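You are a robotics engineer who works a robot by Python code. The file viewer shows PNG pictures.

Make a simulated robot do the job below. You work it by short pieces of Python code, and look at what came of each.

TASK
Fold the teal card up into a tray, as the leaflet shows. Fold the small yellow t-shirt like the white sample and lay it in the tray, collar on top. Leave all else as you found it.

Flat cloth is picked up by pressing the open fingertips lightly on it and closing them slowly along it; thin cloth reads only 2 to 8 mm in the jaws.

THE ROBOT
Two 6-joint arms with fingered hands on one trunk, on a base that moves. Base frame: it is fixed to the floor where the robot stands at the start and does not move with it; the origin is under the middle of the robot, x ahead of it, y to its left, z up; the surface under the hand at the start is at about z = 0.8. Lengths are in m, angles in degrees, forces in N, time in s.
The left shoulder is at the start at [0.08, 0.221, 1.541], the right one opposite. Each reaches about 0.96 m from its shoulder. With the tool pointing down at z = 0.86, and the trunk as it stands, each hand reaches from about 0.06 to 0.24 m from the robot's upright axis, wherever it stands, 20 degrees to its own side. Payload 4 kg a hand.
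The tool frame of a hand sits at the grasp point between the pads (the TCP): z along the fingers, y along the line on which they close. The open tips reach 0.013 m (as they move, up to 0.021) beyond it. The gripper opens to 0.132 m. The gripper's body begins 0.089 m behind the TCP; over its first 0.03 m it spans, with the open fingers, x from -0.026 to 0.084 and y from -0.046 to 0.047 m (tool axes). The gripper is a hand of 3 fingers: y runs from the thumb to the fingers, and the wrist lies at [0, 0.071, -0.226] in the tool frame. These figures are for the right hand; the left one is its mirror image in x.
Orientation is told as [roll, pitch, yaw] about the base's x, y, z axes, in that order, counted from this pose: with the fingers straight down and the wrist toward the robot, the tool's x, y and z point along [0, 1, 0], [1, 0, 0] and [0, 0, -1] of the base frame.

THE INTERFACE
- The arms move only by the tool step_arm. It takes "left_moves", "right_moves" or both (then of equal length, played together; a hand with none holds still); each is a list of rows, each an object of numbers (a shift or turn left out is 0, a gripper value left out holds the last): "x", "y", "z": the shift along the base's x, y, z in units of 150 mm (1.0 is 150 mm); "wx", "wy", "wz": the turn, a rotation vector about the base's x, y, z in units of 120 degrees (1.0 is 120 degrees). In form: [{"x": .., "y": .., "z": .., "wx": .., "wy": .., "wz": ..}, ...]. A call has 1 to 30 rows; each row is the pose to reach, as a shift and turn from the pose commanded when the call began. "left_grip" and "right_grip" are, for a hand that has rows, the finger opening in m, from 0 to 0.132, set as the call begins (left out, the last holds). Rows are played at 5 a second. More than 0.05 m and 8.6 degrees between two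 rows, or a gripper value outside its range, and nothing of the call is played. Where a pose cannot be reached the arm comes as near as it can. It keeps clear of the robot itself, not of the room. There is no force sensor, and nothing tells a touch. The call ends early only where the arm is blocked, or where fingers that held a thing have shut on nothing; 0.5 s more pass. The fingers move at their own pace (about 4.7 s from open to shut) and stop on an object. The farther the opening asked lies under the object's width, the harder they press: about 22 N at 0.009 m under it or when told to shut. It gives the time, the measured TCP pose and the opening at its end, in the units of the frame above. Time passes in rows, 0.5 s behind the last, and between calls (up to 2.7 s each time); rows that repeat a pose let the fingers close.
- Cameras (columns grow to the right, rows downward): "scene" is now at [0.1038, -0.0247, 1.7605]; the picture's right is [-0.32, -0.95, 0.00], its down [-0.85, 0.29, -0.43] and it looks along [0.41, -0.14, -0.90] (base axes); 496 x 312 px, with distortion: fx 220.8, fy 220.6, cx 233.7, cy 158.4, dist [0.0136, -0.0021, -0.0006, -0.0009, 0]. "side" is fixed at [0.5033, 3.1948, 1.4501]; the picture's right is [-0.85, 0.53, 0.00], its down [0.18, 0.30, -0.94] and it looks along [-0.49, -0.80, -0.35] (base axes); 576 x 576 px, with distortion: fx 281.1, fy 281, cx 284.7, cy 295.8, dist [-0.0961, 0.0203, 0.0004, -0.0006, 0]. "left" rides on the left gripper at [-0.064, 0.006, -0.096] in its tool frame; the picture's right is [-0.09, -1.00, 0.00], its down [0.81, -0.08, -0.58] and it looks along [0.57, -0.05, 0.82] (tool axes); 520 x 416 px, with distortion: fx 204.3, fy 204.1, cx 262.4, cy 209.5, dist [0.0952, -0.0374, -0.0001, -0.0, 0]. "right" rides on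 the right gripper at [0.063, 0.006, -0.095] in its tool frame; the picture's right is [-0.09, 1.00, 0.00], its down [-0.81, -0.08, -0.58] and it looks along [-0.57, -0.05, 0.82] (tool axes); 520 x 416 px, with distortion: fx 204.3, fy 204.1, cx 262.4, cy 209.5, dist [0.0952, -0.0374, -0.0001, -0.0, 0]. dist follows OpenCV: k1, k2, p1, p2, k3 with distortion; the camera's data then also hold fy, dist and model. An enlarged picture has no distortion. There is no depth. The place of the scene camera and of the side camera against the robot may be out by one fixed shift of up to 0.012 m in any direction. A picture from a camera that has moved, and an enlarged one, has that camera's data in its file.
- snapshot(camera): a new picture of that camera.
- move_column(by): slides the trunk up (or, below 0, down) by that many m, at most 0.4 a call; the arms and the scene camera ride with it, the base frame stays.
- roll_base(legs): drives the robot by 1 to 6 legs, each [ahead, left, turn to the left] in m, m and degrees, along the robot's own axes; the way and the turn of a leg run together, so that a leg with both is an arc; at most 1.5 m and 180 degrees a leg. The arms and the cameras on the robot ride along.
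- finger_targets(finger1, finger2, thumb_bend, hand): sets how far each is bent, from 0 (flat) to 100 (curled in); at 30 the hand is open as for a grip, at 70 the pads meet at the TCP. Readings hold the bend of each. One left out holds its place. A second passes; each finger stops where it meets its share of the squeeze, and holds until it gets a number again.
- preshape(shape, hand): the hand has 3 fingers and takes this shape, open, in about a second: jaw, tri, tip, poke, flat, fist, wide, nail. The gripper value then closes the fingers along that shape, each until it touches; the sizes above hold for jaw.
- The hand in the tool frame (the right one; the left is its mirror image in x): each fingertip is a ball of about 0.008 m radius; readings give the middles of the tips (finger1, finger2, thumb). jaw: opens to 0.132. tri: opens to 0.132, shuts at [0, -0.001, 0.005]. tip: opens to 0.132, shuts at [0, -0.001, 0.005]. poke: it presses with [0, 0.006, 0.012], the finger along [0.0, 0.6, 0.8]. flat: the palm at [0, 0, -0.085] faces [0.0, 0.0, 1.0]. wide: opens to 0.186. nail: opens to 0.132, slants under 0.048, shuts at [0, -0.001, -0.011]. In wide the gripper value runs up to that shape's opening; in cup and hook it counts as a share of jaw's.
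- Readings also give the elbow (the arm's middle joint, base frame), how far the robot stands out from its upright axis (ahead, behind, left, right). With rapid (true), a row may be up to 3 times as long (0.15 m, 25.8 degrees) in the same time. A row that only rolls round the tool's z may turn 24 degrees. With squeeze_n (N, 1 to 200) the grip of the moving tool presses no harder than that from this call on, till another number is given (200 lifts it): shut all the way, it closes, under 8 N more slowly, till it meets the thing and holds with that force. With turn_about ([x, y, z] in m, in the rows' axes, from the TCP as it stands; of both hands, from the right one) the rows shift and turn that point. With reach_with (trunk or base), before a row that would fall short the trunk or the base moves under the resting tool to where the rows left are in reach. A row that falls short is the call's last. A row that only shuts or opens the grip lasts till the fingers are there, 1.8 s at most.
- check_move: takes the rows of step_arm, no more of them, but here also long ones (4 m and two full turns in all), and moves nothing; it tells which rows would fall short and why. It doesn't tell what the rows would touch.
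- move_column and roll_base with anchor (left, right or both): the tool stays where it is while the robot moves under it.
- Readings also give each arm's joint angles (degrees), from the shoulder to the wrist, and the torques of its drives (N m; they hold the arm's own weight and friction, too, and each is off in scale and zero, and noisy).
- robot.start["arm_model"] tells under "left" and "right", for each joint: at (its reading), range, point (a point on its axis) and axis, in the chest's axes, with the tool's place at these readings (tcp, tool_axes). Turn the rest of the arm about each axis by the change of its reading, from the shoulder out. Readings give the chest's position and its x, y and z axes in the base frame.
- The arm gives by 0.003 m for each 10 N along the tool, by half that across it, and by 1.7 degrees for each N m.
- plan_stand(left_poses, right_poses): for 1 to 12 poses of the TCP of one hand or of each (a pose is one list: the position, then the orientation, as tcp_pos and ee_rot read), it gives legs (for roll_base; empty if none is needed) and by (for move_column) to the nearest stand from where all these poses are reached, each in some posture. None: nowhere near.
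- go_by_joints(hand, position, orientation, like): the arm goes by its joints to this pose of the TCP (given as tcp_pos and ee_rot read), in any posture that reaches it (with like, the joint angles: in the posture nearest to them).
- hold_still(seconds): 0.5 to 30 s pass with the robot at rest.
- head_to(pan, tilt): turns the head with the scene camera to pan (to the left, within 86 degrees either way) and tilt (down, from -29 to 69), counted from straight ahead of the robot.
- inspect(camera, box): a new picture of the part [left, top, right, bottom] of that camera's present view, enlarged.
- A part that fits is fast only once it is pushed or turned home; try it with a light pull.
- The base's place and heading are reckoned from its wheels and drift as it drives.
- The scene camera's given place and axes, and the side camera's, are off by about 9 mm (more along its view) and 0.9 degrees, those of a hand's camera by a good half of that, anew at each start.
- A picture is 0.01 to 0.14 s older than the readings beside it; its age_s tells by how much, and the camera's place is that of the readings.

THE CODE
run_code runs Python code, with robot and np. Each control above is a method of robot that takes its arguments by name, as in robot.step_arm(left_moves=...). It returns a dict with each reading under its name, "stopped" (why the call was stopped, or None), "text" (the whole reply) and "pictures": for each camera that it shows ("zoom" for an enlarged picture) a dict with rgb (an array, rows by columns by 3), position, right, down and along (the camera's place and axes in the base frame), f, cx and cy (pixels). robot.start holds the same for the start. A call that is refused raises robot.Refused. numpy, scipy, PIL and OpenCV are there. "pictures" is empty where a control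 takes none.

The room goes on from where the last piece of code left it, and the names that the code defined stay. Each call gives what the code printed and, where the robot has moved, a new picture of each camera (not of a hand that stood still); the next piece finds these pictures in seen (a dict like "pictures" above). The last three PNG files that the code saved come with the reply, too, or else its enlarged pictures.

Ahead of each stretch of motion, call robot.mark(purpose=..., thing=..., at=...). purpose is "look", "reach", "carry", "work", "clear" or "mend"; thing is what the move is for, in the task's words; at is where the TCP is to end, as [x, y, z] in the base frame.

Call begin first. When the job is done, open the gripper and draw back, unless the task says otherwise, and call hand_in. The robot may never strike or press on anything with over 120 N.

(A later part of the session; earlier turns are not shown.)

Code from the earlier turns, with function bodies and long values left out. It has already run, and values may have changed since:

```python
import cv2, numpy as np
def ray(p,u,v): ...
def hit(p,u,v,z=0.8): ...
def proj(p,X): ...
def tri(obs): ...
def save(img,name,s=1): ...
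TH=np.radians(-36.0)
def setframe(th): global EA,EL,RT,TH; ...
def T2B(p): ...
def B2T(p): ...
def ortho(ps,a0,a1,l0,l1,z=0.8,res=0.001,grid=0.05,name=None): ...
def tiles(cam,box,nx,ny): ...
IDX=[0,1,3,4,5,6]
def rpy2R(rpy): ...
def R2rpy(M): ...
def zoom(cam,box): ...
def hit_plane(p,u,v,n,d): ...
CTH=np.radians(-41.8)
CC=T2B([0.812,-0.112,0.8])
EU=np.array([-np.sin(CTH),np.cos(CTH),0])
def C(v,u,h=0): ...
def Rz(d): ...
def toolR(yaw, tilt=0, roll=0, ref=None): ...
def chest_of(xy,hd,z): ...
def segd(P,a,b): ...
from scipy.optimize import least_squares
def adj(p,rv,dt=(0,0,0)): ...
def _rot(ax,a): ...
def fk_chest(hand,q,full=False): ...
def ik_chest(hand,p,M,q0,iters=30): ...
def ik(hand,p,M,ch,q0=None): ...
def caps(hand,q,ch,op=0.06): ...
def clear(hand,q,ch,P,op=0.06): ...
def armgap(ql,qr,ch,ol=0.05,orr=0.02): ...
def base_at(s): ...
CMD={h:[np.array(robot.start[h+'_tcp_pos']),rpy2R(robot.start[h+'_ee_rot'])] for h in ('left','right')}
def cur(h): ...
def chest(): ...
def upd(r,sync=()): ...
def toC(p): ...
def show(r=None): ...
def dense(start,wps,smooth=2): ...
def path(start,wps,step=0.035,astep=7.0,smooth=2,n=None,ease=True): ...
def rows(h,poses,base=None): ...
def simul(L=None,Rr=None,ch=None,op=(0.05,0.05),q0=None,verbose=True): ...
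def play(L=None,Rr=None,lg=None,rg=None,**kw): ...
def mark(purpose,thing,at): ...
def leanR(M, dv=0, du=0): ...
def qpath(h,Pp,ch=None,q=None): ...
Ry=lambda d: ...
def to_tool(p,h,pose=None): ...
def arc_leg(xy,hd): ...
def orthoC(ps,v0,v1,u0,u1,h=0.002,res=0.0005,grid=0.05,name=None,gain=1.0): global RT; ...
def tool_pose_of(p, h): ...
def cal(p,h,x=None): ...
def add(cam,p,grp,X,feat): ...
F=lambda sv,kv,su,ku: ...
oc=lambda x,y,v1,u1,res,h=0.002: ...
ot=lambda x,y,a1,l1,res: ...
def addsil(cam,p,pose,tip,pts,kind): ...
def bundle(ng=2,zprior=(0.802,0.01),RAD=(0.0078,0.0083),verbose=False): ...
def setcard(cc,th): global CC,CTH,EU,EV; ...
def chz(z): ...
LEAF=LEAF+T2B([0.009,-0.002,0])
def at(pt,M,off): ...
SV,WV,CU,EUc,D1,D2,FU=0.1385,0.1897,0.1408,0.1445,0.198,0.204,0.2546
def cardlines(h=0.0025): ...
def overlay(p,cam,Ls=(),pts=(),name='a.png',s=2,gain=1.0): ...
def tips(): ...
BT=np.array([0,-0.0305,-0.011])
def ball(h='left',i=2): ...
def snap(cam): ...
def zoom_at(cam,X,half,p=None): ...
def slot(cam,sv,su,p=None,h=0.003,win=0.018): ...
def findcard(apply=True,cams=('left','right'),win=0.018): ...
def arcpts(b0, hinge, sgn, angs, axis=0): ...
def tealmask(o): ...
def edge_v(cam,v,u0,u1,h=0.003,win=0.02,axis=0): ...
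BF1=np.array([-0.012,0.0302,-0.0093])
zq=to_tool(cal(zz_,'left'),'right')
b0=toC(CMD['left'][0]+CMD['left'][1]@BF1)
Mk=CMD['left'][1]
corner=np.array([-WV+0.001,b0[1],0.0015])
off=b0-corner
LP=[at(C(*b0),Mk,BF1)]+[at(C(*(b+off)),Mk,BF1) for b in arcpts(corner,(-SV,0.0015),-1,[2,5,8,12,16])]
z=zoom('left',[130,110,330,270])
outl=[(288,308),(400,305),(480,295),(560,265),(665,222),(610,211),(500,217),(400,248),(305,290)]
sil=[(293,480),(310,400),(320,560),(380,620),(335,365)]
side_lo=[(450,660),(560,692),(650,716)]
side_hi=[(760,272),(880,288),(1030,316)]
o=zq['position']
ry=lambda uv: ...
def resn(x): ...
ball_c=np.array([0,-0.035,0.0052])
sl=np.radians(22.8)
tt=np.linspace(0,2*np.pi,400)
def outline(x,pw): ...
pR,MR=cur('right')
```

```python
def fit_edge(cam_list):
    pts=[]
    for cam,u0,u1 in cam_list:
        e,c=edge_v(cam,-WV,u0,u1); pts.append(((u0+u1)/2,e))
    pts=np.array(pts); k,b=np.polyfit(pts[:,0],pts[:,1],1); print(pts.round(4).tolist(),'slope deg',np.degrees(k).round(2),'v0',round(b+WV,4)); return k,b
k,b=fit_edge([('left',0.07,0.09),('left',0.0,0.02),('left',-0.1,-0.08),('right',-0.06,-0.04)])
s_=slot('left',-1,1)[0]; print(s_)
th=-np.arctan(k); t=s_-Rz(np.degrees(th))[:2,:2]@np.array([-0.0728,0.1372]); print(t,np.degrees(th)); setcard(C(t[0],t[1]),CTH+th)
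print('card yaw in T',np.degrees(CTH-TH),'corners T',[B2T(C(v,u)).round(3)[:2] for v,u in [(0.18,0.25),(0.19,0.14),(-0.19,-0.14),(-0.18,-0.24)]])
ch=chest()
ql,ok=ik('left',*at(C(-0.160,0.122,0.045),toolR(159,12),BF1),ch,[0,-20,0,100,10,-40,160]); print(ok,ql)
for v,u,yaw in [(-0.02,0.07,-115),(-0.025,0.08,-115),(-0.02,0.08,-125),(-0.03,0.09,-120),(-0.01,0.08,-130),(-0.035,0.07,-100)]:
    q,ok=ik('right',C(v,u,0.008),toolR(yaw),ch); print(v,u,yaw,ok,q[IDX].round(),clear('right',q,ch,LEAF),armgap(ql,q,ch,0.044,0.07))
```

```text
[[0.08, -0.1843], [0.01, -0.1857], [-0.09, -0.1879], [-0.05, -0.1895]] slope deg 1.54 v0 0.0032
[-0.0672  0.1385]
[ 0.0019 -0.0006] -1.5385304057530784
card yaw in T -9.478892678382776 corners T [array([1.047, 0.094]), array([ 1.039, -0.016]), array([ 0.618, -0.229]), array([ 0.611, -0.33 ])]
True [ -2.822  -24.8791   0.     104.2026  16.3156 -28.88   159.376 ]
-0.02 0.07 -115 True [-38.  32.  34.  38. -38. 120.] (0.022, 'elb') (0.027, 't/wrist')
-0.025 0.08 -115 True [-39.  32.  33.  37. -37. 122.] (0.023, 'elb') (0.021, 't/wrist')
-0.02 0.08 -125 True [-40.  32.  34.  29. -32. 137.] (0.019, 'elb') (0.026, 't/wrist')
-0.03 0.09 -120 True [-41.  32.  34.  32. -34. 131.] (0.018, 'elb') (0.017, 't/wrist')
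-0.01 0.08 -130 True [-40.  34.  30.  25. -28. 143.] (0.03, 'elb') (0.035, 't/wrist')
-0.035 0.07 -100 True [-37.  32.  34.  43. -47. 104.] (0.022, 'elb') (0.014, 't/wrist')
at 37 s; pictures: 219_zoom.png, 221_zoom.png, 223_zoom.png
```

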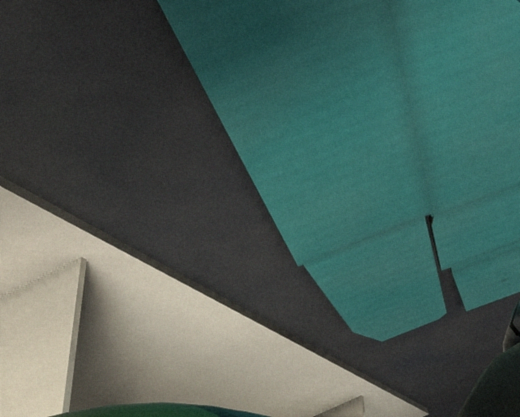

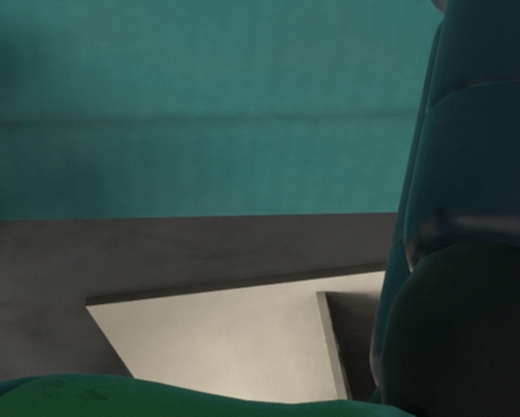

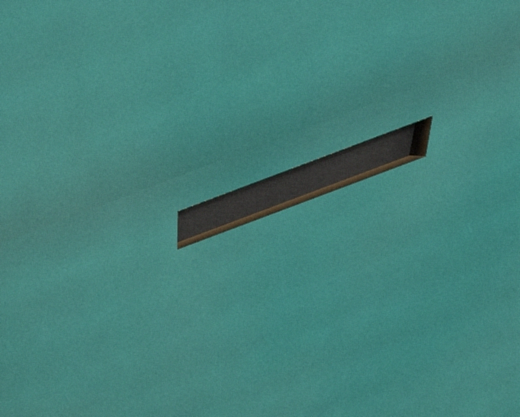

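```python
MH=toolR(-122); hv,hu=-0.008,0.072
RP=path(CMD['right'],[(C(-0.005,-0.005,0.032),toolR(-92)),(C(hv,hu,0.032),MH),(C(hv,hu,0.008),MH)],step=0.02)
M161=toolR(160,12)
LP=path(CMD['left'],[at(C(-0.204,0.13,0.022),M161,BF1),at(C(-0.203,0.13,0.004),M161,BF1)],n=len(RP))
LP+=[at(C(-0.203+d,0.13-0.21*d,0.0032),M161,BF1) for d in (0.004,0.008,0.012,0.016,0.019,0.021)]
q,bad,w=simul(LP,RP,op=(0.044,0.07))
assert not bad and w['r-leaf'][0]>0.02
mark('mend','teal card: near long wall',LP[-1][0])
r=play(LP,RP,rg=0.075); tips(); print(ball('left',0),ball('left',1),ball('left',2))
for cam,u0,u1 in [('right',0.05,0.07),('right',0.0,0.02),('left',0.07,0.09)]:
    try:
        e,c=edge_v(cam,-WV,u0,u1,win=0.025); print(cam,u0,'edge',round(e,4),c)
    except Exception as ex: print(ex)
findcard(False)
z=zoom('left',[110,130,280,266]); overlay(z,'left',cardlines(0.003),[],'a.png',gain=1.8)
```

```text
n 14 bad [] {'l-leaf': (0.108, 'wrist', 0), 'l-board': (0.321, 't', 13), 'r-leaf': (0.02, 'elb', 3), 'r-board': (0.15, 'cam', 0), 'arms': (0.069, 't/f', 13)} maxjump {'left': 1, 'right': 8} end q {'left': array([ -3., -26.,  97.,  18., -21., 157.]), 'right': array([-38.,  35.,  29.,  35., -32., 127.])}
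Traceback (most recent call last):
  File "code50", line 8, in <module>
    assert not bad and w['r-leaf'][0]>0.02
           ^^^^^^^^^^^^^^^^^^^^^^^^^^^^^^^
AssertionError
at 37 s; pictures: none, as the robot has not moved
```

```python
hv,hu=-0.005,0.072
RP=path(CMD['right'],[(C(0.003,-0.005,0.032),toolR(-90)),(C(0.003,0.04,0.032),toolR(-105)),(C(hv,hu,0.03),MH),(C(hv,hu,0.008),MH)],step=0.02)
LP=path(CMD['left'],[at(C(-0.204,0.13,0.022),M161,BF1),at(C(-0.203,0.13,0.004),M161,BF1)],n=len(RP))
LP+=[at(C(-0.203+d,0.13-0.21*d,0.0032),M161,BF1) for d in (0.004,0.008,0.012,0.016,0.019,0.021)]
q,bad,w=simul(LP,RP,op=(0.044,0.07))
assert not bad and w['r-leaf'][0]>0.02
mark('mend','teal card: near long wall',LP[-1][0])
r=play(LP,RP,rg=0.075); tips(); print(ball('left',0),ball('left',1),ball('left',2))
for cam,u0,u1 in [('right',0.05,0.07),('right',0.0,0.02),('left',0.07,0.09)]:
    try:
        e,c=edge_v(cam,-WV,u0,u1,win=0.025); print(cam,u0,'edge',round(e,4),c)
    except Exception as ex: print(ex)
findcard(False)
z=zoom('left',[110,130,280,266]); overlay(z,'left',cardlines(0.003),[],'a.png',gain=1.8)
```

```text
n 14 bad [] {'l-leaf': (0.108, 'wrist', 0), 'l-board': (0.321, 't', 13), 'r-leaf': (0.029, 'elb', 5), 'r-board': (0.141, 'cam', 2), 'arms': (0.071, 't/f', 13)} maxjump {'left': 1, 'right': 9} end q {'left': array([ -3., -26.,  97.,  18., -21., 157.]), 'right': array([-38.,  36.,  27.,  36., -31., 126.])}
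left C [-0.1619  0.1039  0.0039] err mm [-5.4  0.3  3.5] rot err 1.0 open 0.0445 bend [57.0, 60.0, 48.0] q [-3.6, -26.6, 0.0, 98.7, 16.3, -22.2, 159.9]
right C [-0.0023  0.0724  0.0165] err mm [2.7 0.4 8.5] rot err 0.3 open 0.073 bend [47.0, 47.0, 48.0] q [-38.4, 34.9, 0.0, 30.4, 32.7, -33.2, 129.6]
stopped None chest z 1.5044 t 40.7
tips L [[-0.0117, 0.0337, -0.0113], [0.012, 0.0301, -0.0104], [0.0003, -0.0311, -0.0114]] R [[0.0121, 0.046, 0.0049], [-0.012, 0.0454, 0.0048], [0.0002, -0.046, 0.004]]
tq [1.72, 5.38, 1.14, 7.37, -0.16, 2.51, -0.46] [-0.89, 8.67, -0.26, 0.16, 0.42, -0.73, 0.23]
[-0.1913  0.1267  0.0085] [-0.1957  0.1031  0.0083] [-0.1353  0.0941  0.0211]
right 0.05 edge -0.1993 [0.0548 0.0265 0.1225]
right 0.0 edge -0.1667 [0.0548 0.0265 0.1225]
left 0.07 edge -0.1857 [-0.1624  0.1754  0.1026]
left -1 1 [2.3 0.9] 0.0366
right 1 1 [3.3 0.6] 0.037
right -1 1 [3.1 0. ] 0.0364
shift mm [3.  0.6] deg 0.05
at 41 s; pictures: scene, right, left, side, a.png
```

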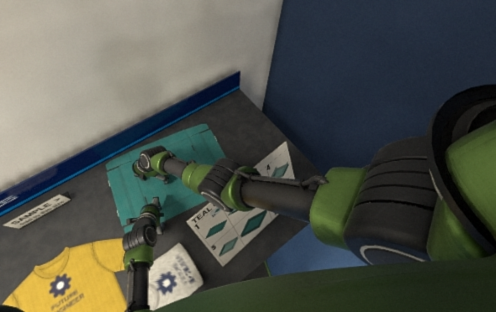

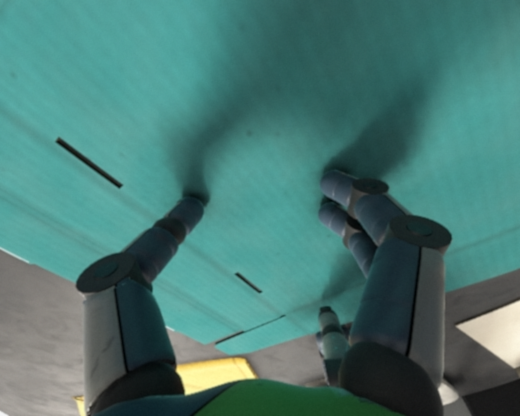

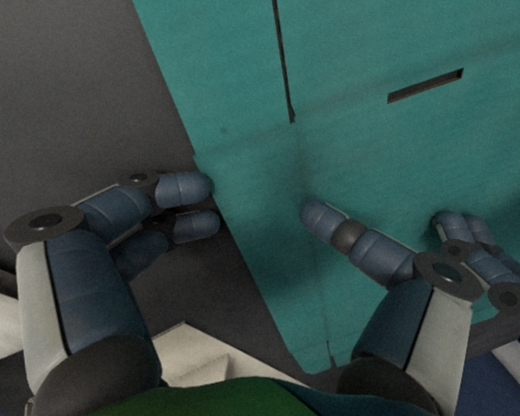

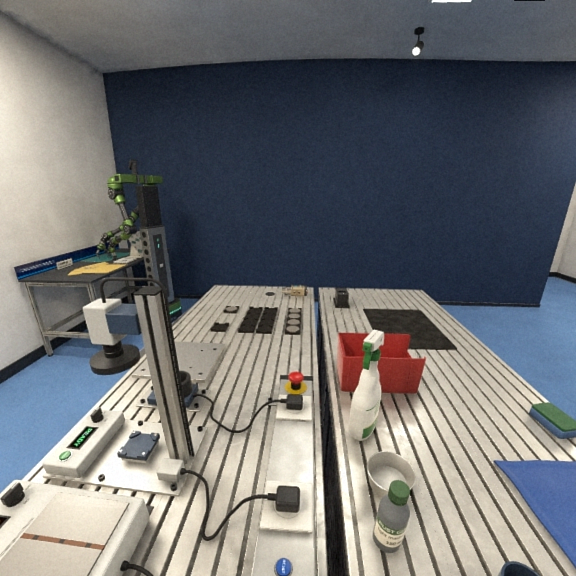

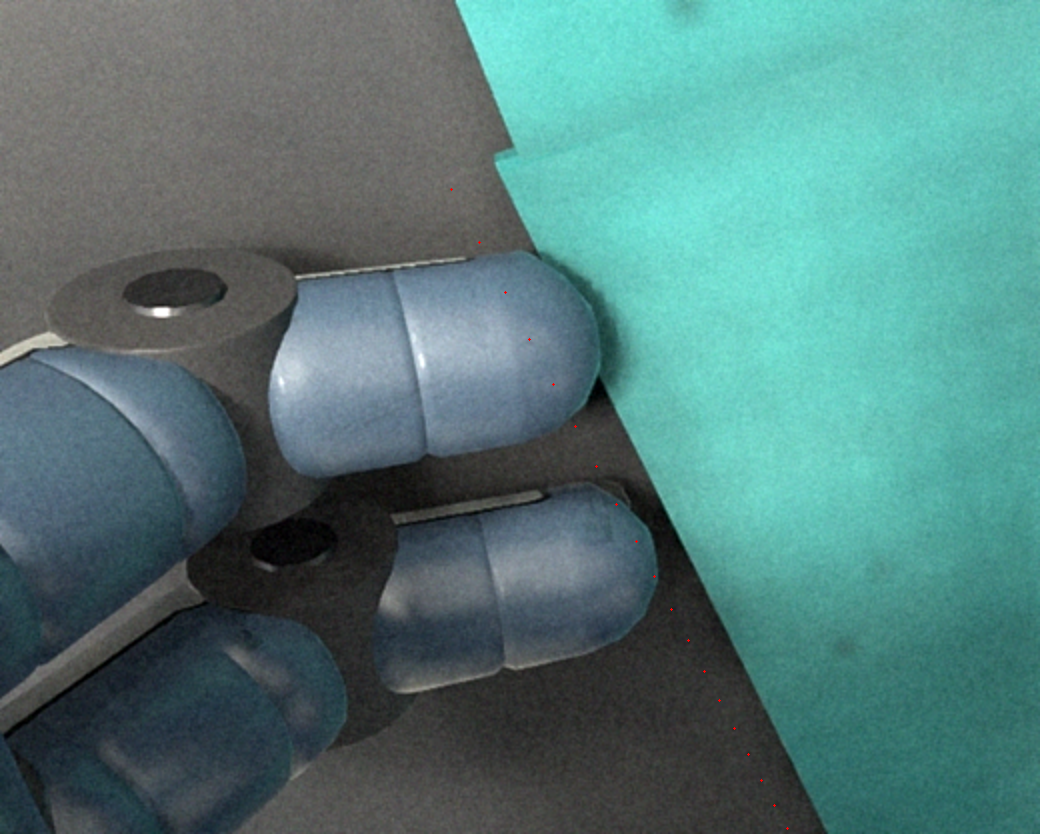

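```python
setcard(C(0.003,0.0006),CTH)
b0=toC(CMD['left'][0]+CMD['left'][1]@BF1); print(b0)
corner=np.array([-WV+0.001,b0[1],0.0015]); LP=[]
pre=b0[0]+0.002-(-0.1943)
for a_ in [3,9,17,26,35]:
    c_=arcpts(corner,(-SV,0.0015),-1,[a_])[0]; g=np.radians(a_*0.4); t_=np.radians(a_*0.6)
    offb=np.array([-0.0056*np.cos(g)+0.0068*np.sin(g),0,0.0056*np.sin(g)+0.0068*np.cos(g)])
    pl_=pre*np.array([np.cos(t_),0,-np.sin(t_)])
    LP.append(at(C(*(c_+offb+pl_)),toolR(160,12-0.4*a_),BF1)); print(a_,(c_+offb+pl_).round(4))
q,bad,w=simul(LP,None,op=(0.044,0.07)); assert not bad
mark('work','teal card: near long wall',LP[-1][0])
r=play(LP); tips(); print(ball('left',0),ball('left',1),ball('left',2))
findcard(False)
z=zoom('left',[110,60,380,276]); overlay(z,'left',cardlines(0.003),[],'a.png',gain=1.8)
```

```text
[-0.185   0.125   0.0032]
3 [-0.1828  0.125   0.0107]
9 [-0.182   0.125   0.0154]
17 [-0.1801  0.125   0.0216]
26 [-0.177   0.125   0.0282]
35 [-0.1729  0.125   0.0342]
n 5 bad [] {'l-leaf': (0.107, 'wrist', 2), 'l-board': (0.3, 't', 4), 'arms': (0.041, 'wrist/wrist', 4)} maxjump {'left': 6} end q {'left': array([ -4., -19., 100.,   6., -44., 170.]), 'right': array([-38.,  35.,  30.,  33., -33., 130.])}
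left C [-0.1542  0.1031  0.0208] err mm [-5.3 -0.4 -3. ] rot err 0.4 open 0.0429 bend [61.0, 61.0, 48.0] q [-4.6, -19.9, 0.0, 101.1, 6.6, -43.9, 169.7]
right C [-0.002   0.0721  0.0166] err mm [6.  0.7 8.6] rot err 0.4 open 0.0736 bend [48.0, 48.0, 47.0] q [-38.4, 35.1, 0.0, 30.4, 32.5, -33.2, 129.7]
stopped None chest z 1.5044 t 42.5
tips L [[-0.012, 0.0291, -0.0102], [0.012, 0.0301, -0.0104], [0.0003, -0.0311, -0.0114]] R [[0.0115, 0.0432, 0.005], [-0.0114, 0.0445, 0.0049], [0.0003, -0.0472, 0.0042]]
tq [0.8, 10.15, 0.93, 12.12, 0.25, 2.9, -0.26] [-1.58, 6.55, -0.12, -1.54, 0.71, -1.35, 0.42]
[-0.177   0.1242  0.0321] [-0.1861  0.102   0.0325] [-0.1246  0.0921  0.0309]
right 1 1 [11.  -2.2] 0.0372
right -1 1 [10.6 -0.8] 0.0364
shift mm [ 9.5 -1.5] deg -0.56
at 43 s; pictures: scene, left, side, a.png
```

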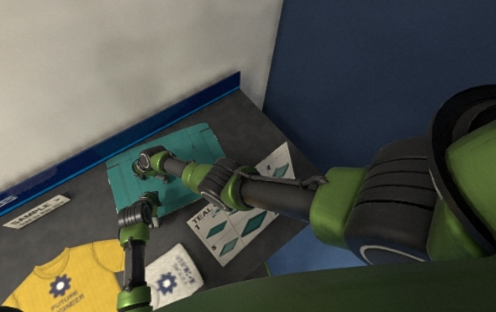

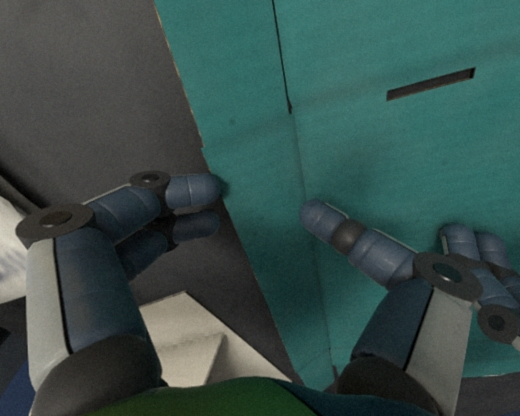

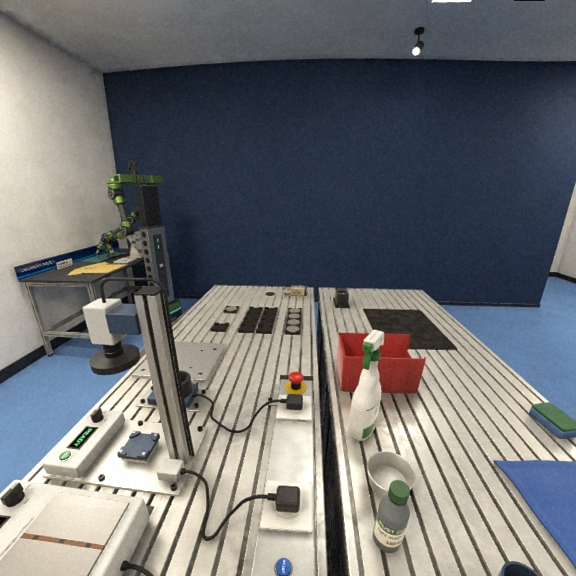

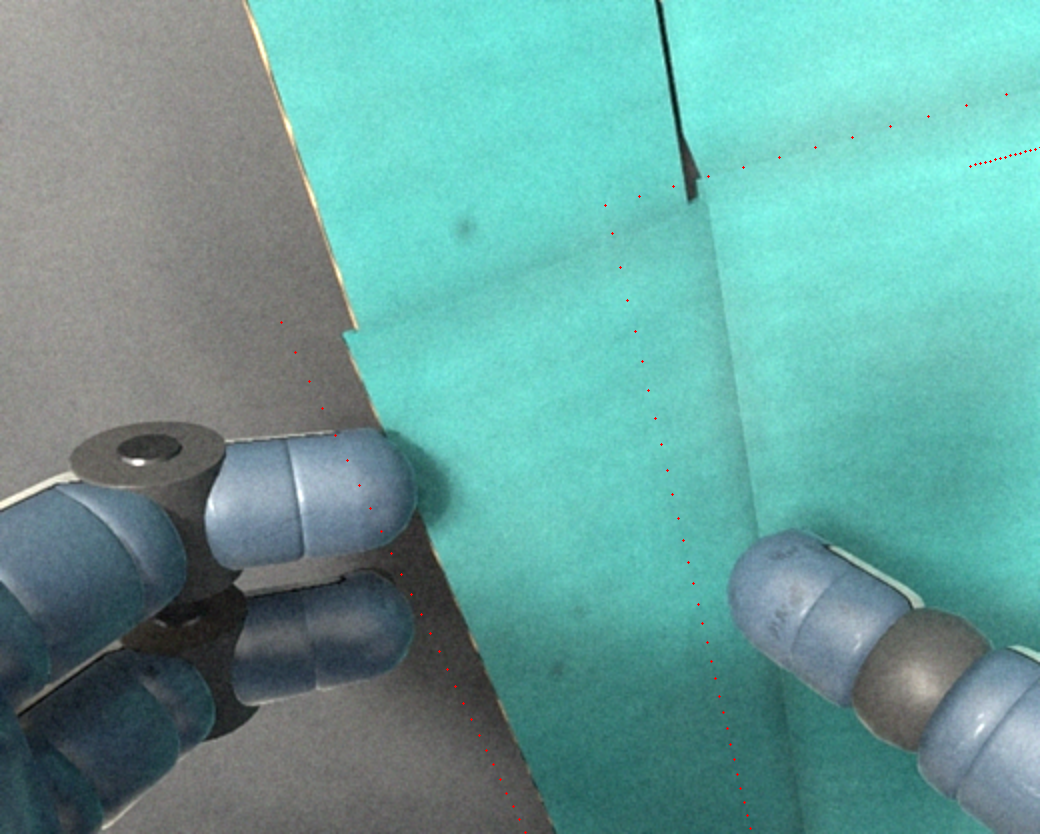

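```python
setcard(C(0.0085,-0.0015),CTH+np.radians(-0.5))
bc=toC(CMD['left'][0]+CMD['left'][1]@BF1); print('cmd',bc,'real',ball('left',0))
LP=[]
for a_,rad,tl in [(42,0.0535,2),(50,0.0535,5),(58,0.0535,8),(66,0.0535,11),(64,0.060,12),(58,0.068,12)]:
    t=np.radians(a_); LP.append(at(C(-SV-rad*np.cos(t),bc[1],0.0015+rad*np.sin(t)),toolR(160,tl),BF1))
print(np.hypot(bc[0]+SV,bc[2]-0.0015),np.degrees(np.arctan2(bc[2]-0.0015,-SV-bc[0])))
q,bad,w=simul(LP,None,op=(0.044,0.07)); assert not bad and w['arms'][0]>0.012
r=play(LP); tips(); print(ball('left',0),ball('left',1),ball('left',2))
findcard()
def wall_lines(side,ang,h0=0.0015):
    t=np.radians(ang); v=side*(SV+0.0512*np.cos(t)); h=h0+0.0512*np.sin(t); return [[C(v,-CU,h),C(v,CU,h)]]
z=zoom('left',[110,20,430,276]); overlay(z,'left',cardlines(0.0025)+sum([wall_lines(-1,a) for a in (30,45,60)],[]),[],'a.png',gain=1.8)
```

```text
cmd [-0.1825  0.1249  0.0342] real [-0.1866  0.1241  0.0321]
0.05478446163377775 36.642863373991425
n 6 bad [] {'l-leaf': (0.111, 'fore2', 0), 'l-board': (0.287, 't', 3), 'arms': (0.034, 't/wrist', 3)} maxjump {'left': 4} end q {'left': array([ -2., -26., 107.,  16., -31., 160.]), 'right': array([-38.,  35.,  30.,  32., -33., 130.])}
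left C [-0.1487  0.1006  0.0569] err mm [ 0.4 -2.3  0.6] rot err 0.3 open 0.0432 bend [62.0, 61.0, 48.0] q [-2.4, -26.1, 0.0, 107.8, 15.2, -31.2, 160.6]
right C [-0.0113  0.0735  0.0165] err mm [5.8 0.8 8.5] rot err 0.2 open 0.0736 bend [48.0, 48.0, 47.0] q [-38.4, 35.0, 0.0, 30.5, 32.7, -33.3, 129.6]
stopped None chest z 1.5044 t 44.6
tips L [[-0.0125, 0.0282, -0.012], [0.012, 0.0301, -0.0104], [0.0003, -0.0311, -0.0114]] R [[0.0119, 0.045, 0.0049], [-0.0114, 0.0445, 0.0049], [0.0003, -0.0472, 0.0042]]
tq [0.63, -0.66, 0.06, 8.26, 0.33, 0.64, -0.09] [-0.99, 5.98, -0.22, -1.07, 0.21, -1.18, 0.3]
[-0.1726  0.1227  0.0629] [-0.1825  0.1002  0.061 ] [-0.1224  0.0906  0.0744]
left -1 1 [1.1 1. ] 0.0366
left -1 -1 [-0.   3.4] 0.0368
right 1 1 [ 1.6 -0.2] 0.037
right -1 1 [1.3 0.2] 0.0364
shift mm [0.5 0.9] deg -0.38
at 45 s; pictures: scene, left, side, a.png
```

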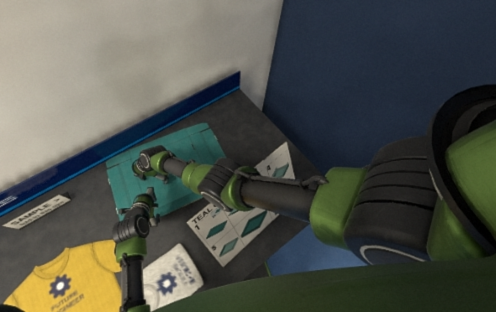

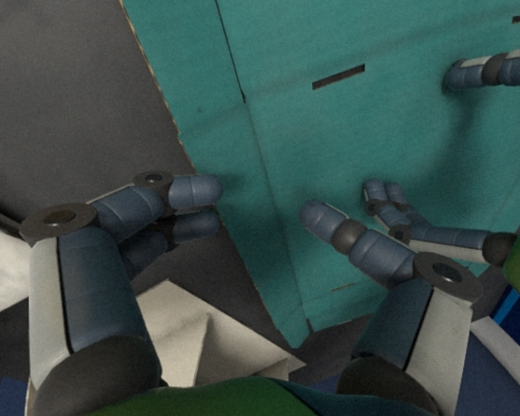

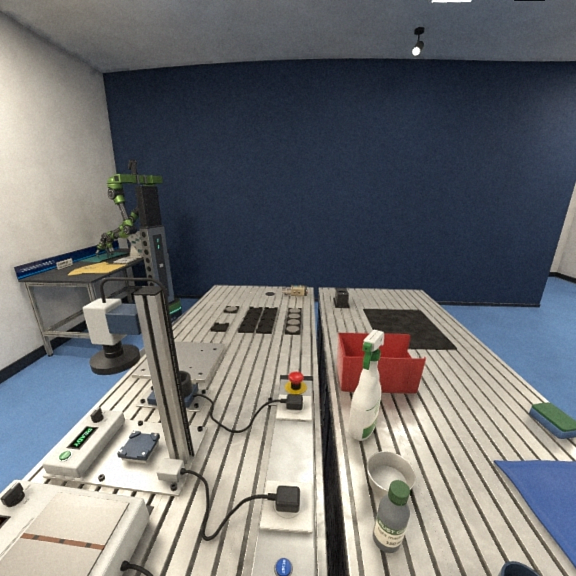

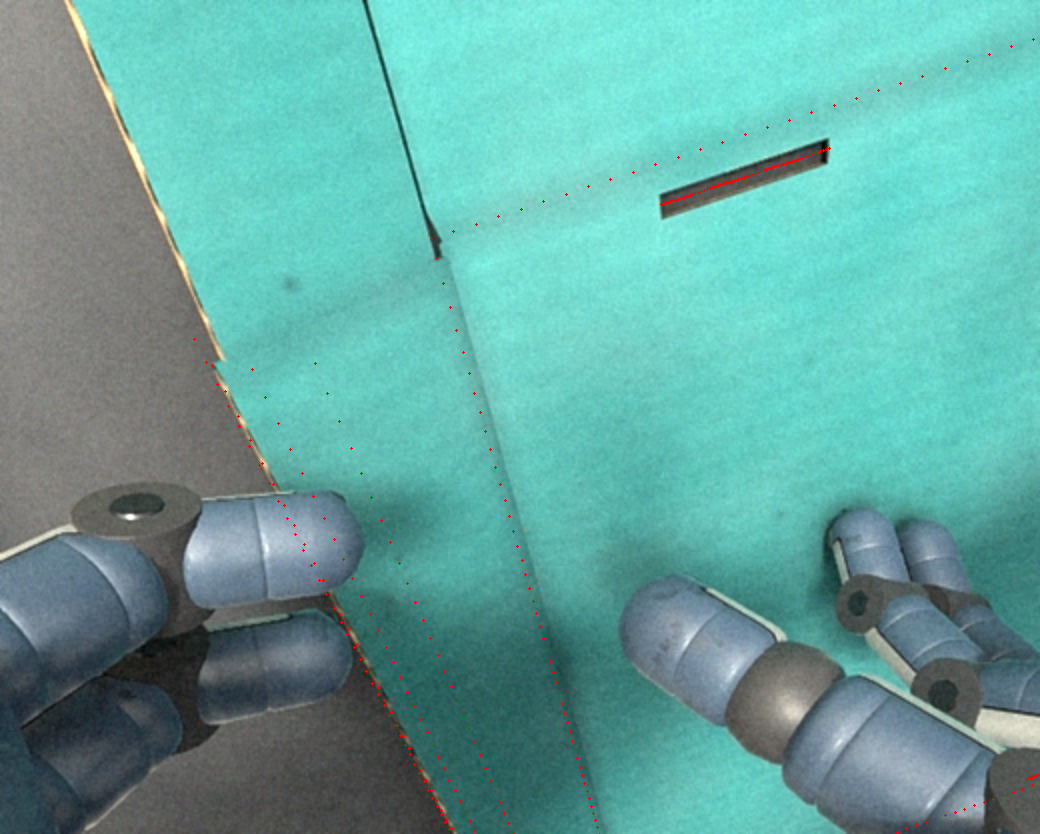

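```python
def wp_near(a_,rad,tl,u=0.122,yaw=158):
    t=np.radians(a_); return at(C(-SV-rad*np.cos(t),u,0.0015+rad*np.sin(t)),toolR(yaw,tl),BF1)
LP=path(CMD['left'],[at(C(-0.200,0.122,0.045),toolR(158,12),BF1),at(C(-0.200,0.122,0.016),toolR(158,12),BF1)],step=0.018,ease=False)
LP+=[wp_near(a_,rad,tl) for a_,rad,tl in [(18,0.046,12),(30,0.040,13),(45,0.038,16),(60,0.038,20),(74,0.038,24),(87,0.038,28),(98,0.038,31),(106,0.038,33),(106,0.038,33),(92,0.038,28),(75,0.038,22),(64,0.039,16)]]
q,bad,w=simul(LP,None,op=(0.044,0.07)); assert not bad and w['arms'][0]>0.005
mark('work','teal card: near long wall',LP[-5][0])
r=play(LP); tips(); print(ball('left',0),ball('left',1),ball('left',2))
findcard()
z=zoom('left',[110,0,450,276]); overlay(z,'left',cardlines(0.0025)+sum([wall_lines(-1,a) for a in (70,80,90,100)],[]),[],'a.png',gain=1.8)
```

```text
n 16 bad [] {'l-leaf': (0.108, 'wrist', 1), 'l-board': (0.273, 't2', 11), 'arms': (0.021, 't/wrist', 11)} maxjump {'left': 24} end q {'left': array([  0., -24., 101.,  30., -25., 144.]), 'right': array([-38.,  35.,  30.,  33., -33., 130.])}
left C [-0.1318  0.0971  0.0365] err mm [-1.  -2.   0.6] rot err 0.3 open 0.0422 bend [63.0, 60.0, 48.0] q [-0.1, -24.2, 0.0, 101.3, 29.2, -24.7, 144.8]
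right C [-0.0125  0.0726  0.0165] err mm [5.7 0.8 8.5] rot err 0.2 open 0.0736 bend [48.0, 48.0, 47.0] q [-38.4, 35.0, 0.0, 30.5, 32.7, -33.3, 129.6]
stopped None chest z 1.5044 t 48.5
tips L [[-0.0114, 0.0266, -0.0116], [0.012, 0.0301, -0.0104], [0.0003, -0.0311, -0.0114]] R [[0.0114, 0.0446, 0.0042], [-0.0115, 0.0444, 0.0054], [0.0003, -0.0472, 0.0042]]
tq [0.94, 2.19, 0.9, 8.8, 0.28, 1.06, -0.39] [-0.93, 6.86, -0.09, -1.57, 0.24, -1.15, 0.28]
[-0.1543  0.1183  0.0403] [-0.1657  0.0977  0.0381] [-0.1071  0.0869  0.0561]
left -1 1 [0.7 0.2] 0.0366
left -1 -1 [0.3 2.9] 0.0366
right 1 1 [ 1.3 -0.7] 0.0372
right -1 1 [ 0.8 -0.8] 0.0366
shift mm [0.5 0.2] deg -0.24
at 49 s; pictures: scene, left, side, a.png
```

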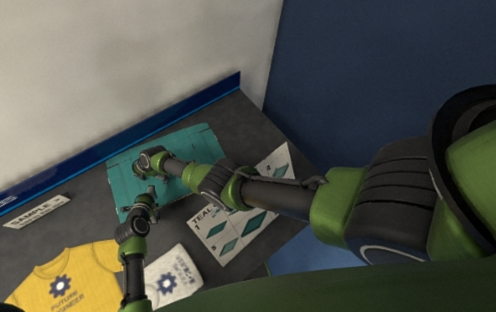

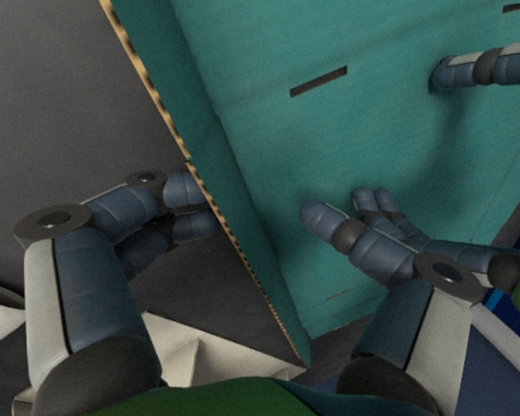

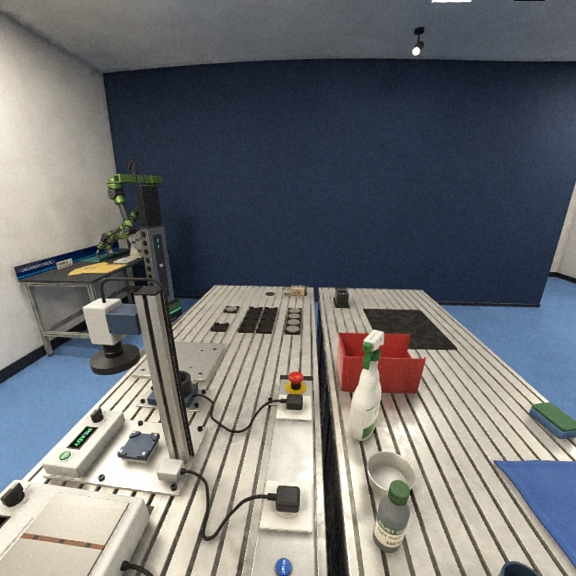

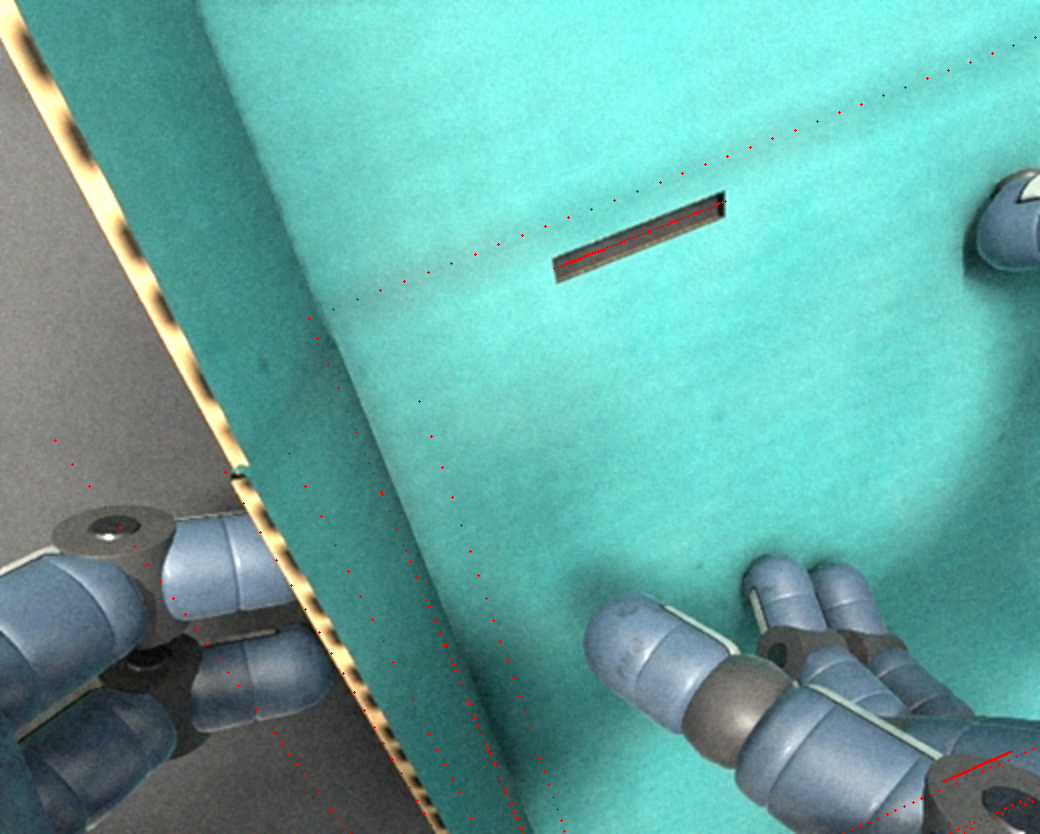

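```python
zc_=cal(z,'left')
for ang in (70,80,90): print(ang,(proj(zc_,wall_lines(-1,ang)[0][1])[0]+0.5)*2)
print('ball px',(proj(zc_,C(*ball('left',0)))[0]+0.5)*2,'cam',toC(zc_['position']))
X=hit_plane(zc_,238/2,478/2,EU,C(0,CU)@EU); print('corner on plane u=CU',toC(X))
zr_=zoom('right',[150,270,420,400]); overlay(zr_,'right',cardlines(0.0025)+sum([wall_lines(-1,a) for a in (70,80,90,100)],[]),[],'a.png',gain=1.3)
zr_=zoom('right',[430,220,520,330]); overlay(zr_,'right',cardlines(0.0025)+sum([wall_lines(-1,a) for a in (70,80,90,100)],[]),[],'b.png',gain=1.3)
```

```text
70 [225.601  472.1694]
80 [289.5365 453.7819]
90 [355.9539 429.795 ]
ball px [304.4346 574.2552] cam [-0.1386  0.1704  0.1334]
corner on plane u=CU [-0.1542  0.1408  0.0535]
at 49 s; pictures: a.png, b.png
```

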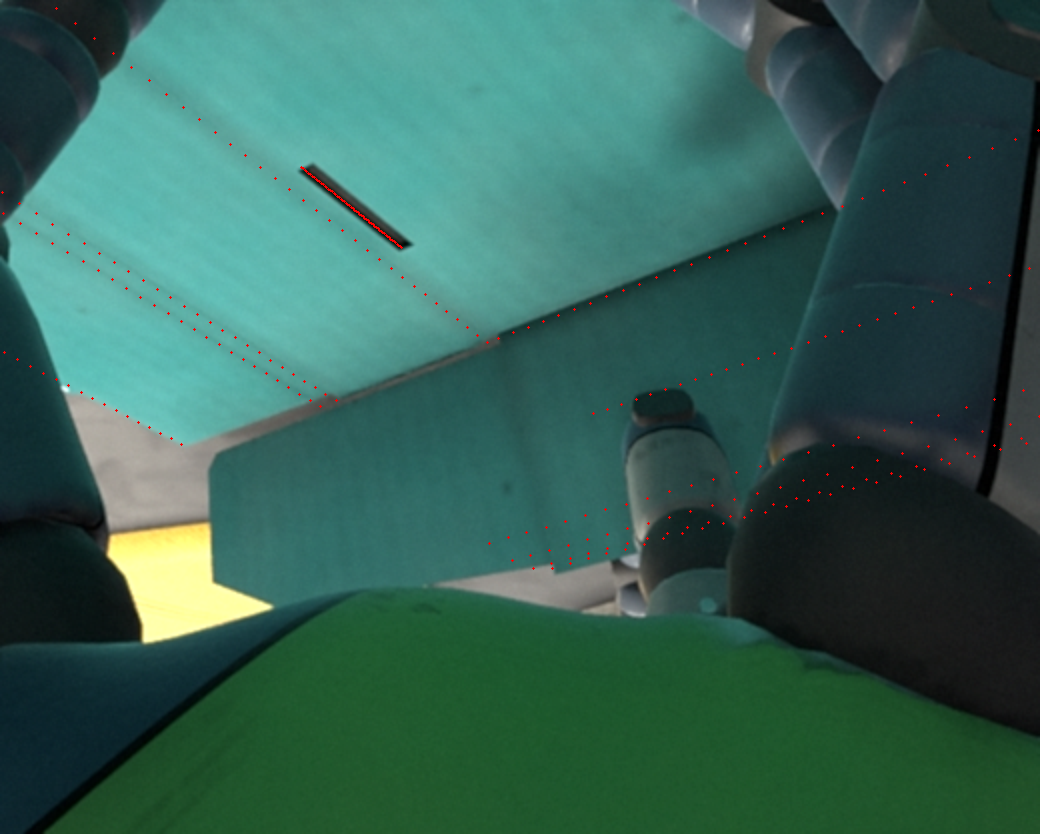

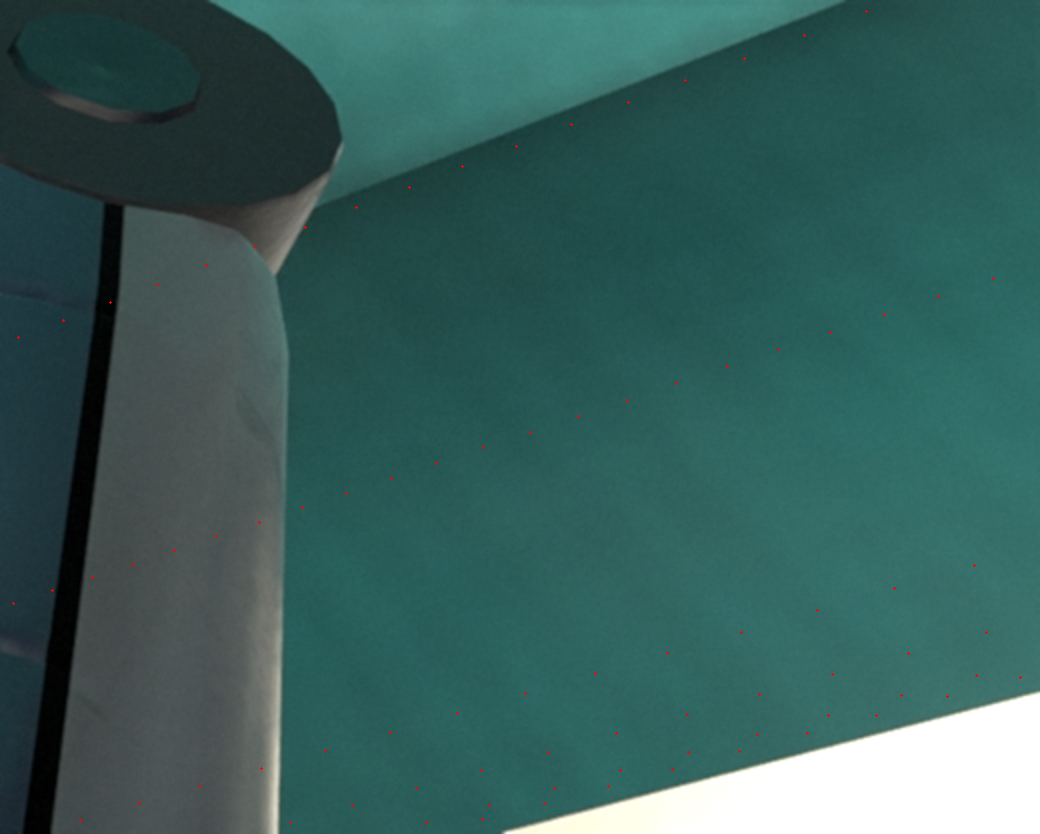

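```python
LP=[wp_near(a_,rad,tl) for a_,rad,tl in [(54,0.041,14),(43,0.045,12),(36,0.050,12)]]
r=play(LP); tips(); print(ball('left',0),ball('left',1),ball('left',2))
def orange(rgb):
    a=rgb.astype(float); return (a[...,0]>a[...,1]*1.08)&(a[...,0]>a[...,2]*1.35)&(a[...,0]>45)&(a[...,2]>0.3*a[...,0])
def wall_angle(cam,side,u0=-0.05,u1=0.13,rad=0.0525,angs=np.arange(0,180,0.5),box=None):
    p=snap(cam) if box is None else zoom(cam,box); q=cal(p,cam); m=cv2.GaussianBlur(orange(p['rgb']).astype(np.float32),(0,0),1.2); sc=[]
    for a in angs:
        t=np.radians(a); X=np.array([C(side*(SV+rad*np.cos(t)),u,0.0012+rad*np.sin(t)) for u in np.linspace(u0,u1,80)]); uv=proj(q,X).astype(np.float32)
        sc.append(cv2.remap(m,uv[None,:,0],uv[None,:,1],cv2.INTER_LINEAR).mean())
    sc=np.array(sc); i=sc.argmax(); return angs[i],round(float(sc[i]),2)
print(wall_angle('left',-1))
z=zoom('left',[110,0,450,276]); overlay(z,'left',cardlines(0.0025)+sum([wall_lines(-1,a) for a in (50,60,70,80)],[]),[],'a.png',gain=1.8)
```

```text
left C [-0.1536  0.0974  0.0291] err mm [ 0.7 -1.7  1. ] rot err 0.1 open 0.0435 bend [61.0, 60.0, 48.0] q [-1.3, -25.2, 0.0, 102.3, 23.4, -27.8, 150.5]
right C [-0.0133  0.0724  0.0165] err mm [5.7 1.  8.5] rot err 0.2 open 0.0736 bend [48.0, 48.0, 47.0] q [-38.4, 34.9, 0.0, 30.6, 32.7, -33.3, 129.6]
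stopped None chest z 1.5044 t 50.3
tips L [[-0.0131, 0.0301, -0.0113], [0.012, 0.0301, -0.0104], [0.0003, -0.0311, -0.0114]] R [[0.0119, 0.0446, 0.0058], [-0.0118, 0.0447, 0.0051], [0.0003, -0.0472, 0.0042]]
tq [-0.02, -0.33, 1.54, 6.97, 0.34, 0.74, -0.09] [-0.86, 6.18, -0.29, -0.78, 0.28, -1.16, 0.25]
[-0.1782  0.1214  0.0339] [-0.1874  0.0981  0.033 ] [-0.1277  0.0866  0.0467]
(np.float64(54.0), 0.52)
at 50 s; pictures: scene, left, side, a.png
```

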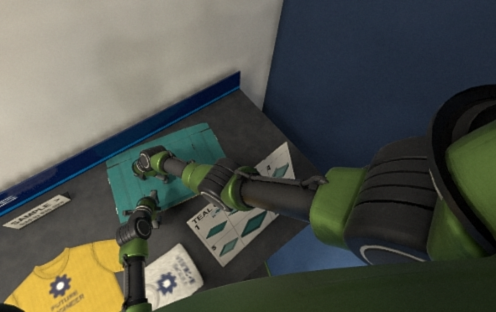

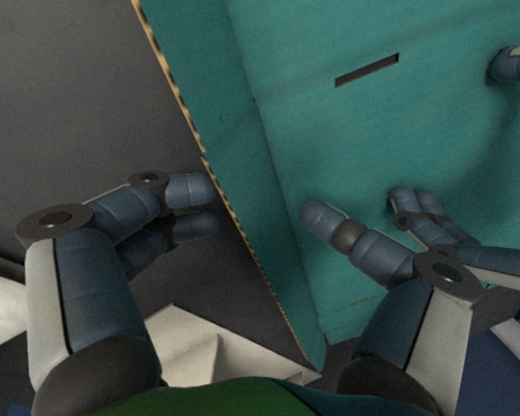

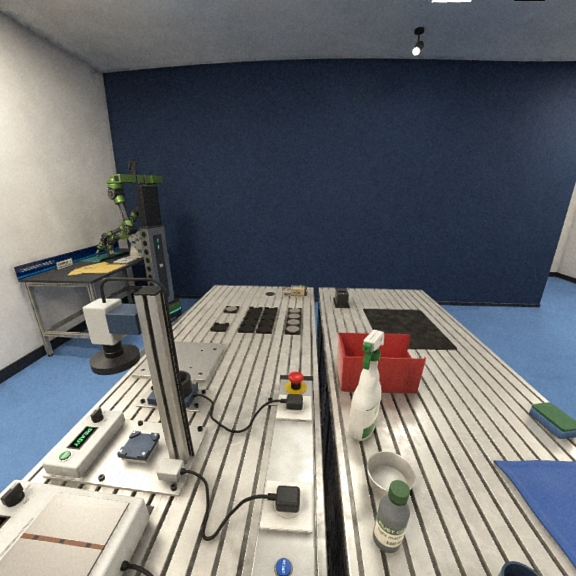

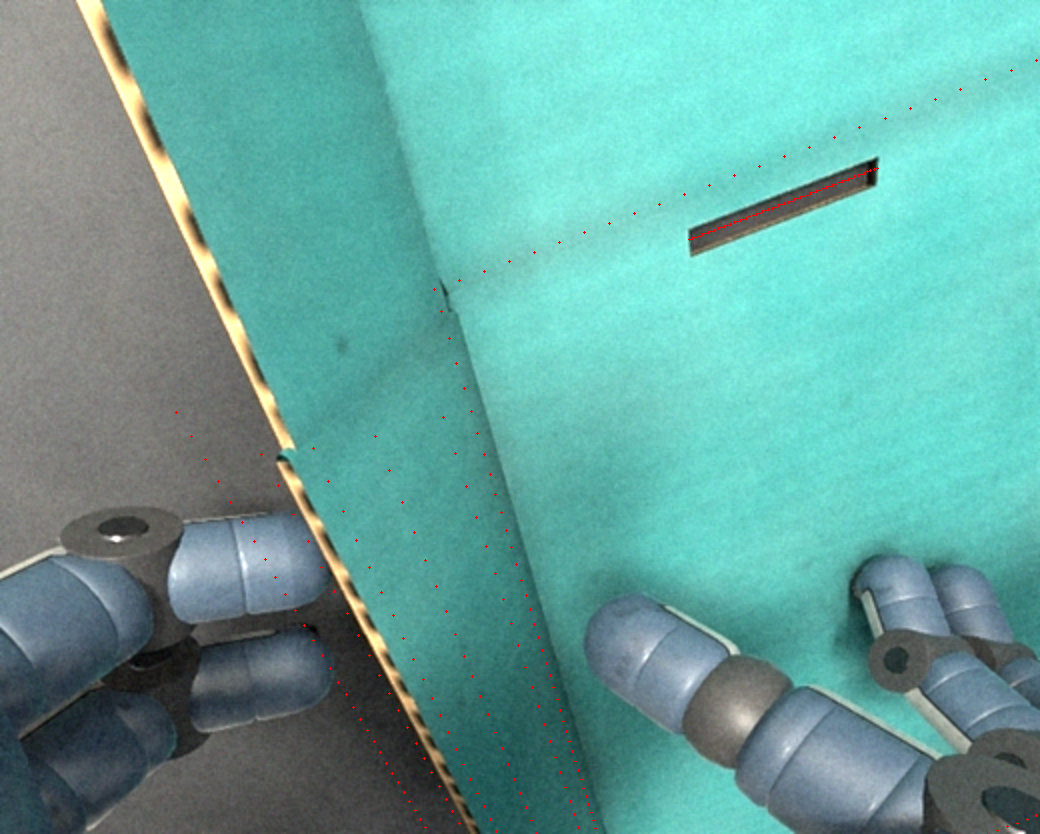

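```python
print('card T',B2T(CC),np.degrees(CTH-TH))
Md=toolR(138,0)
LP=path(CMD['left'],[at(C(-0.122,0.07,0.042),toolR(148,6),BT),at(C(-0.126,0.04,0.02),Md,BT),at(C(-0.134,0.038,0.017),Md,BT)],step=0.02)
n1=len(LP)
LP+=path(LP[-1],[at(C(-0.137-0.083,0.038-0.046,0.017),toolR(134,-4),BT)],step=0.016)
RP=path(CMD['right'],[(C(-0.014,0.072,0.04),CMD['right'][1])],n=3)
q,bad,w=simul(LP,RP,op=(0.044,0.07))
for p,M in LP[:n1]: print(toC(p+M@BF1).round(3),toC(p+M@(BF1*[-1,1,1])).round(3))
```

```text
card T [ 0.8406 -0.1244  0.8   ] -10.590238696132573
n 13 bad [] {'l-leaf': (0.028, 'wrist', 12), 'l-board': (0.285, 'cam', 3), 'r-leaf': (0.031, 'elb', 2), 'r-board': (0.153, 'cam', 1), 'arms': (0.037, 't/f', 2)} maxjump {'left': 5, 'right': 5} end q {'left': array([-26., -23., 101.,  11., -44., 161.]), 'right': array([-38.,  32.,  41.,  29., -39., 135.])}
[-0.175  0.119  0.032] [-0.185  0.097  0.032]
[-0.169  0.113  0.032] [-0.181  0.092  0.032]
[-0.165  0.104  0.028] [-0.179  0.084  0.028]
[-0.164  0.093  0.021] [-0.18   0.075  0.021]
[-0.171  0.088  0.015] [-0.187  0.07   0.015]
at 50 s; pictures: none, as the robot has not moved
```

```python
LP=path(CMD['left'],[at(C(-0.139,0.062,0.033),toolR(149,6),BT),at(C(-0.134,0.038,0.017),Md,BT)],step=0.016)
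n1=len(LP)
LP+=path(LP[-1],[at(C(-0.137-0.083,0.038-0.046,0.017),toolR(134,-2),BT)],step=0.016)
wd=lambda b:round((-(b[0]+SV))*0.81-(b[2]-0.0015)*0.59,4)
for p,M in LP[:n1]: print(wd(toC(p+M@BF1)),wd(toC(p+M@BT)))
q,bad,w=simul(LP,RP,op=(0.044,0.07)); assert not bad and w['l-leaf'][0]>0.02
mark('carry','teal card',LP[-1][0])
r=play(LP,RP); tips()
cc_old=CC.copy(); th_old=CTH
setcard(C(-0.074,-0.016),CTH+np.radians(11.5))
findcard(win=0.03); print('card T',B2T(CC),np.degrees(CTH-TH))
```

```text
0.0182 -0.0285
0.0212 -0.0219
0.0216 -0.0172
0.0199 -0.0146
0.0182 -0.0128
n 13 bad [] {'l-leaf': (0.033, 'wrist', 12), 'l-board': (0.291, 'cam', 4), 'r-leaf': (0.031, 'elb', 2), 'r-board': (0.153, 'cam', 1), 'arms': (0.048, 't/f', 3)} maxjump {'left': 4, 'right': 5} end q {'left': array([-25., -24., 101.,  13., -41., 159.]), 'right': array([-38.,  32.,  41.,  29., -39., 135.])}
left C [-0.2404  0.0131  0.0076] err mm [ 1.1 -1.1  0.5] rot err 0.2 open 0.0448 bend [60.0, 60.0, 48.0] q [-25.6, -24.3, 0.0, 101.8, 12.6, -40.8, 159.9]
right C [-0.0136  0.0712  0.0391] err mm [ 0.4 -0.8 -0.9] rot err 0.3 open 0.0746 bend [47.0, 47.0, 47.0] q [-38.2, 30.7, 0.0, 42.5, 27.8, -40.3, 135.9]
stopped None chest z 1.5044 t 53.5
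tips L [[-0.0131, 0.0301, -0.0113], [0.012, 0.0301, -0.0104], [0.0004, -0.0305, -0.0122]] R [[0.0119, 0.0446, 0.0058], [-0.0118, 0.0447, 0.0051], [0.0001, -0.0451, 0.0037]]
tq [-0.47, 0.08, 0.66, 6.51, 0.51, 0.34, -0.06] [0.87, 19.3, -0.38, 6.8, 0.22, 0.34, -0.15]
right 1 1 [  6.2 -17.4] 0.0368
right -1 1 [ 7.3 -1.5] 0.0358
shift mm [-8.3 -8.6] deg -6.28
card T [ 0.7567 -0.1352  0.8   ] -5.366007820023639
at 54 s; pictures: scene, right, left, side, 283_zoom.png, 284_zoom.png
```

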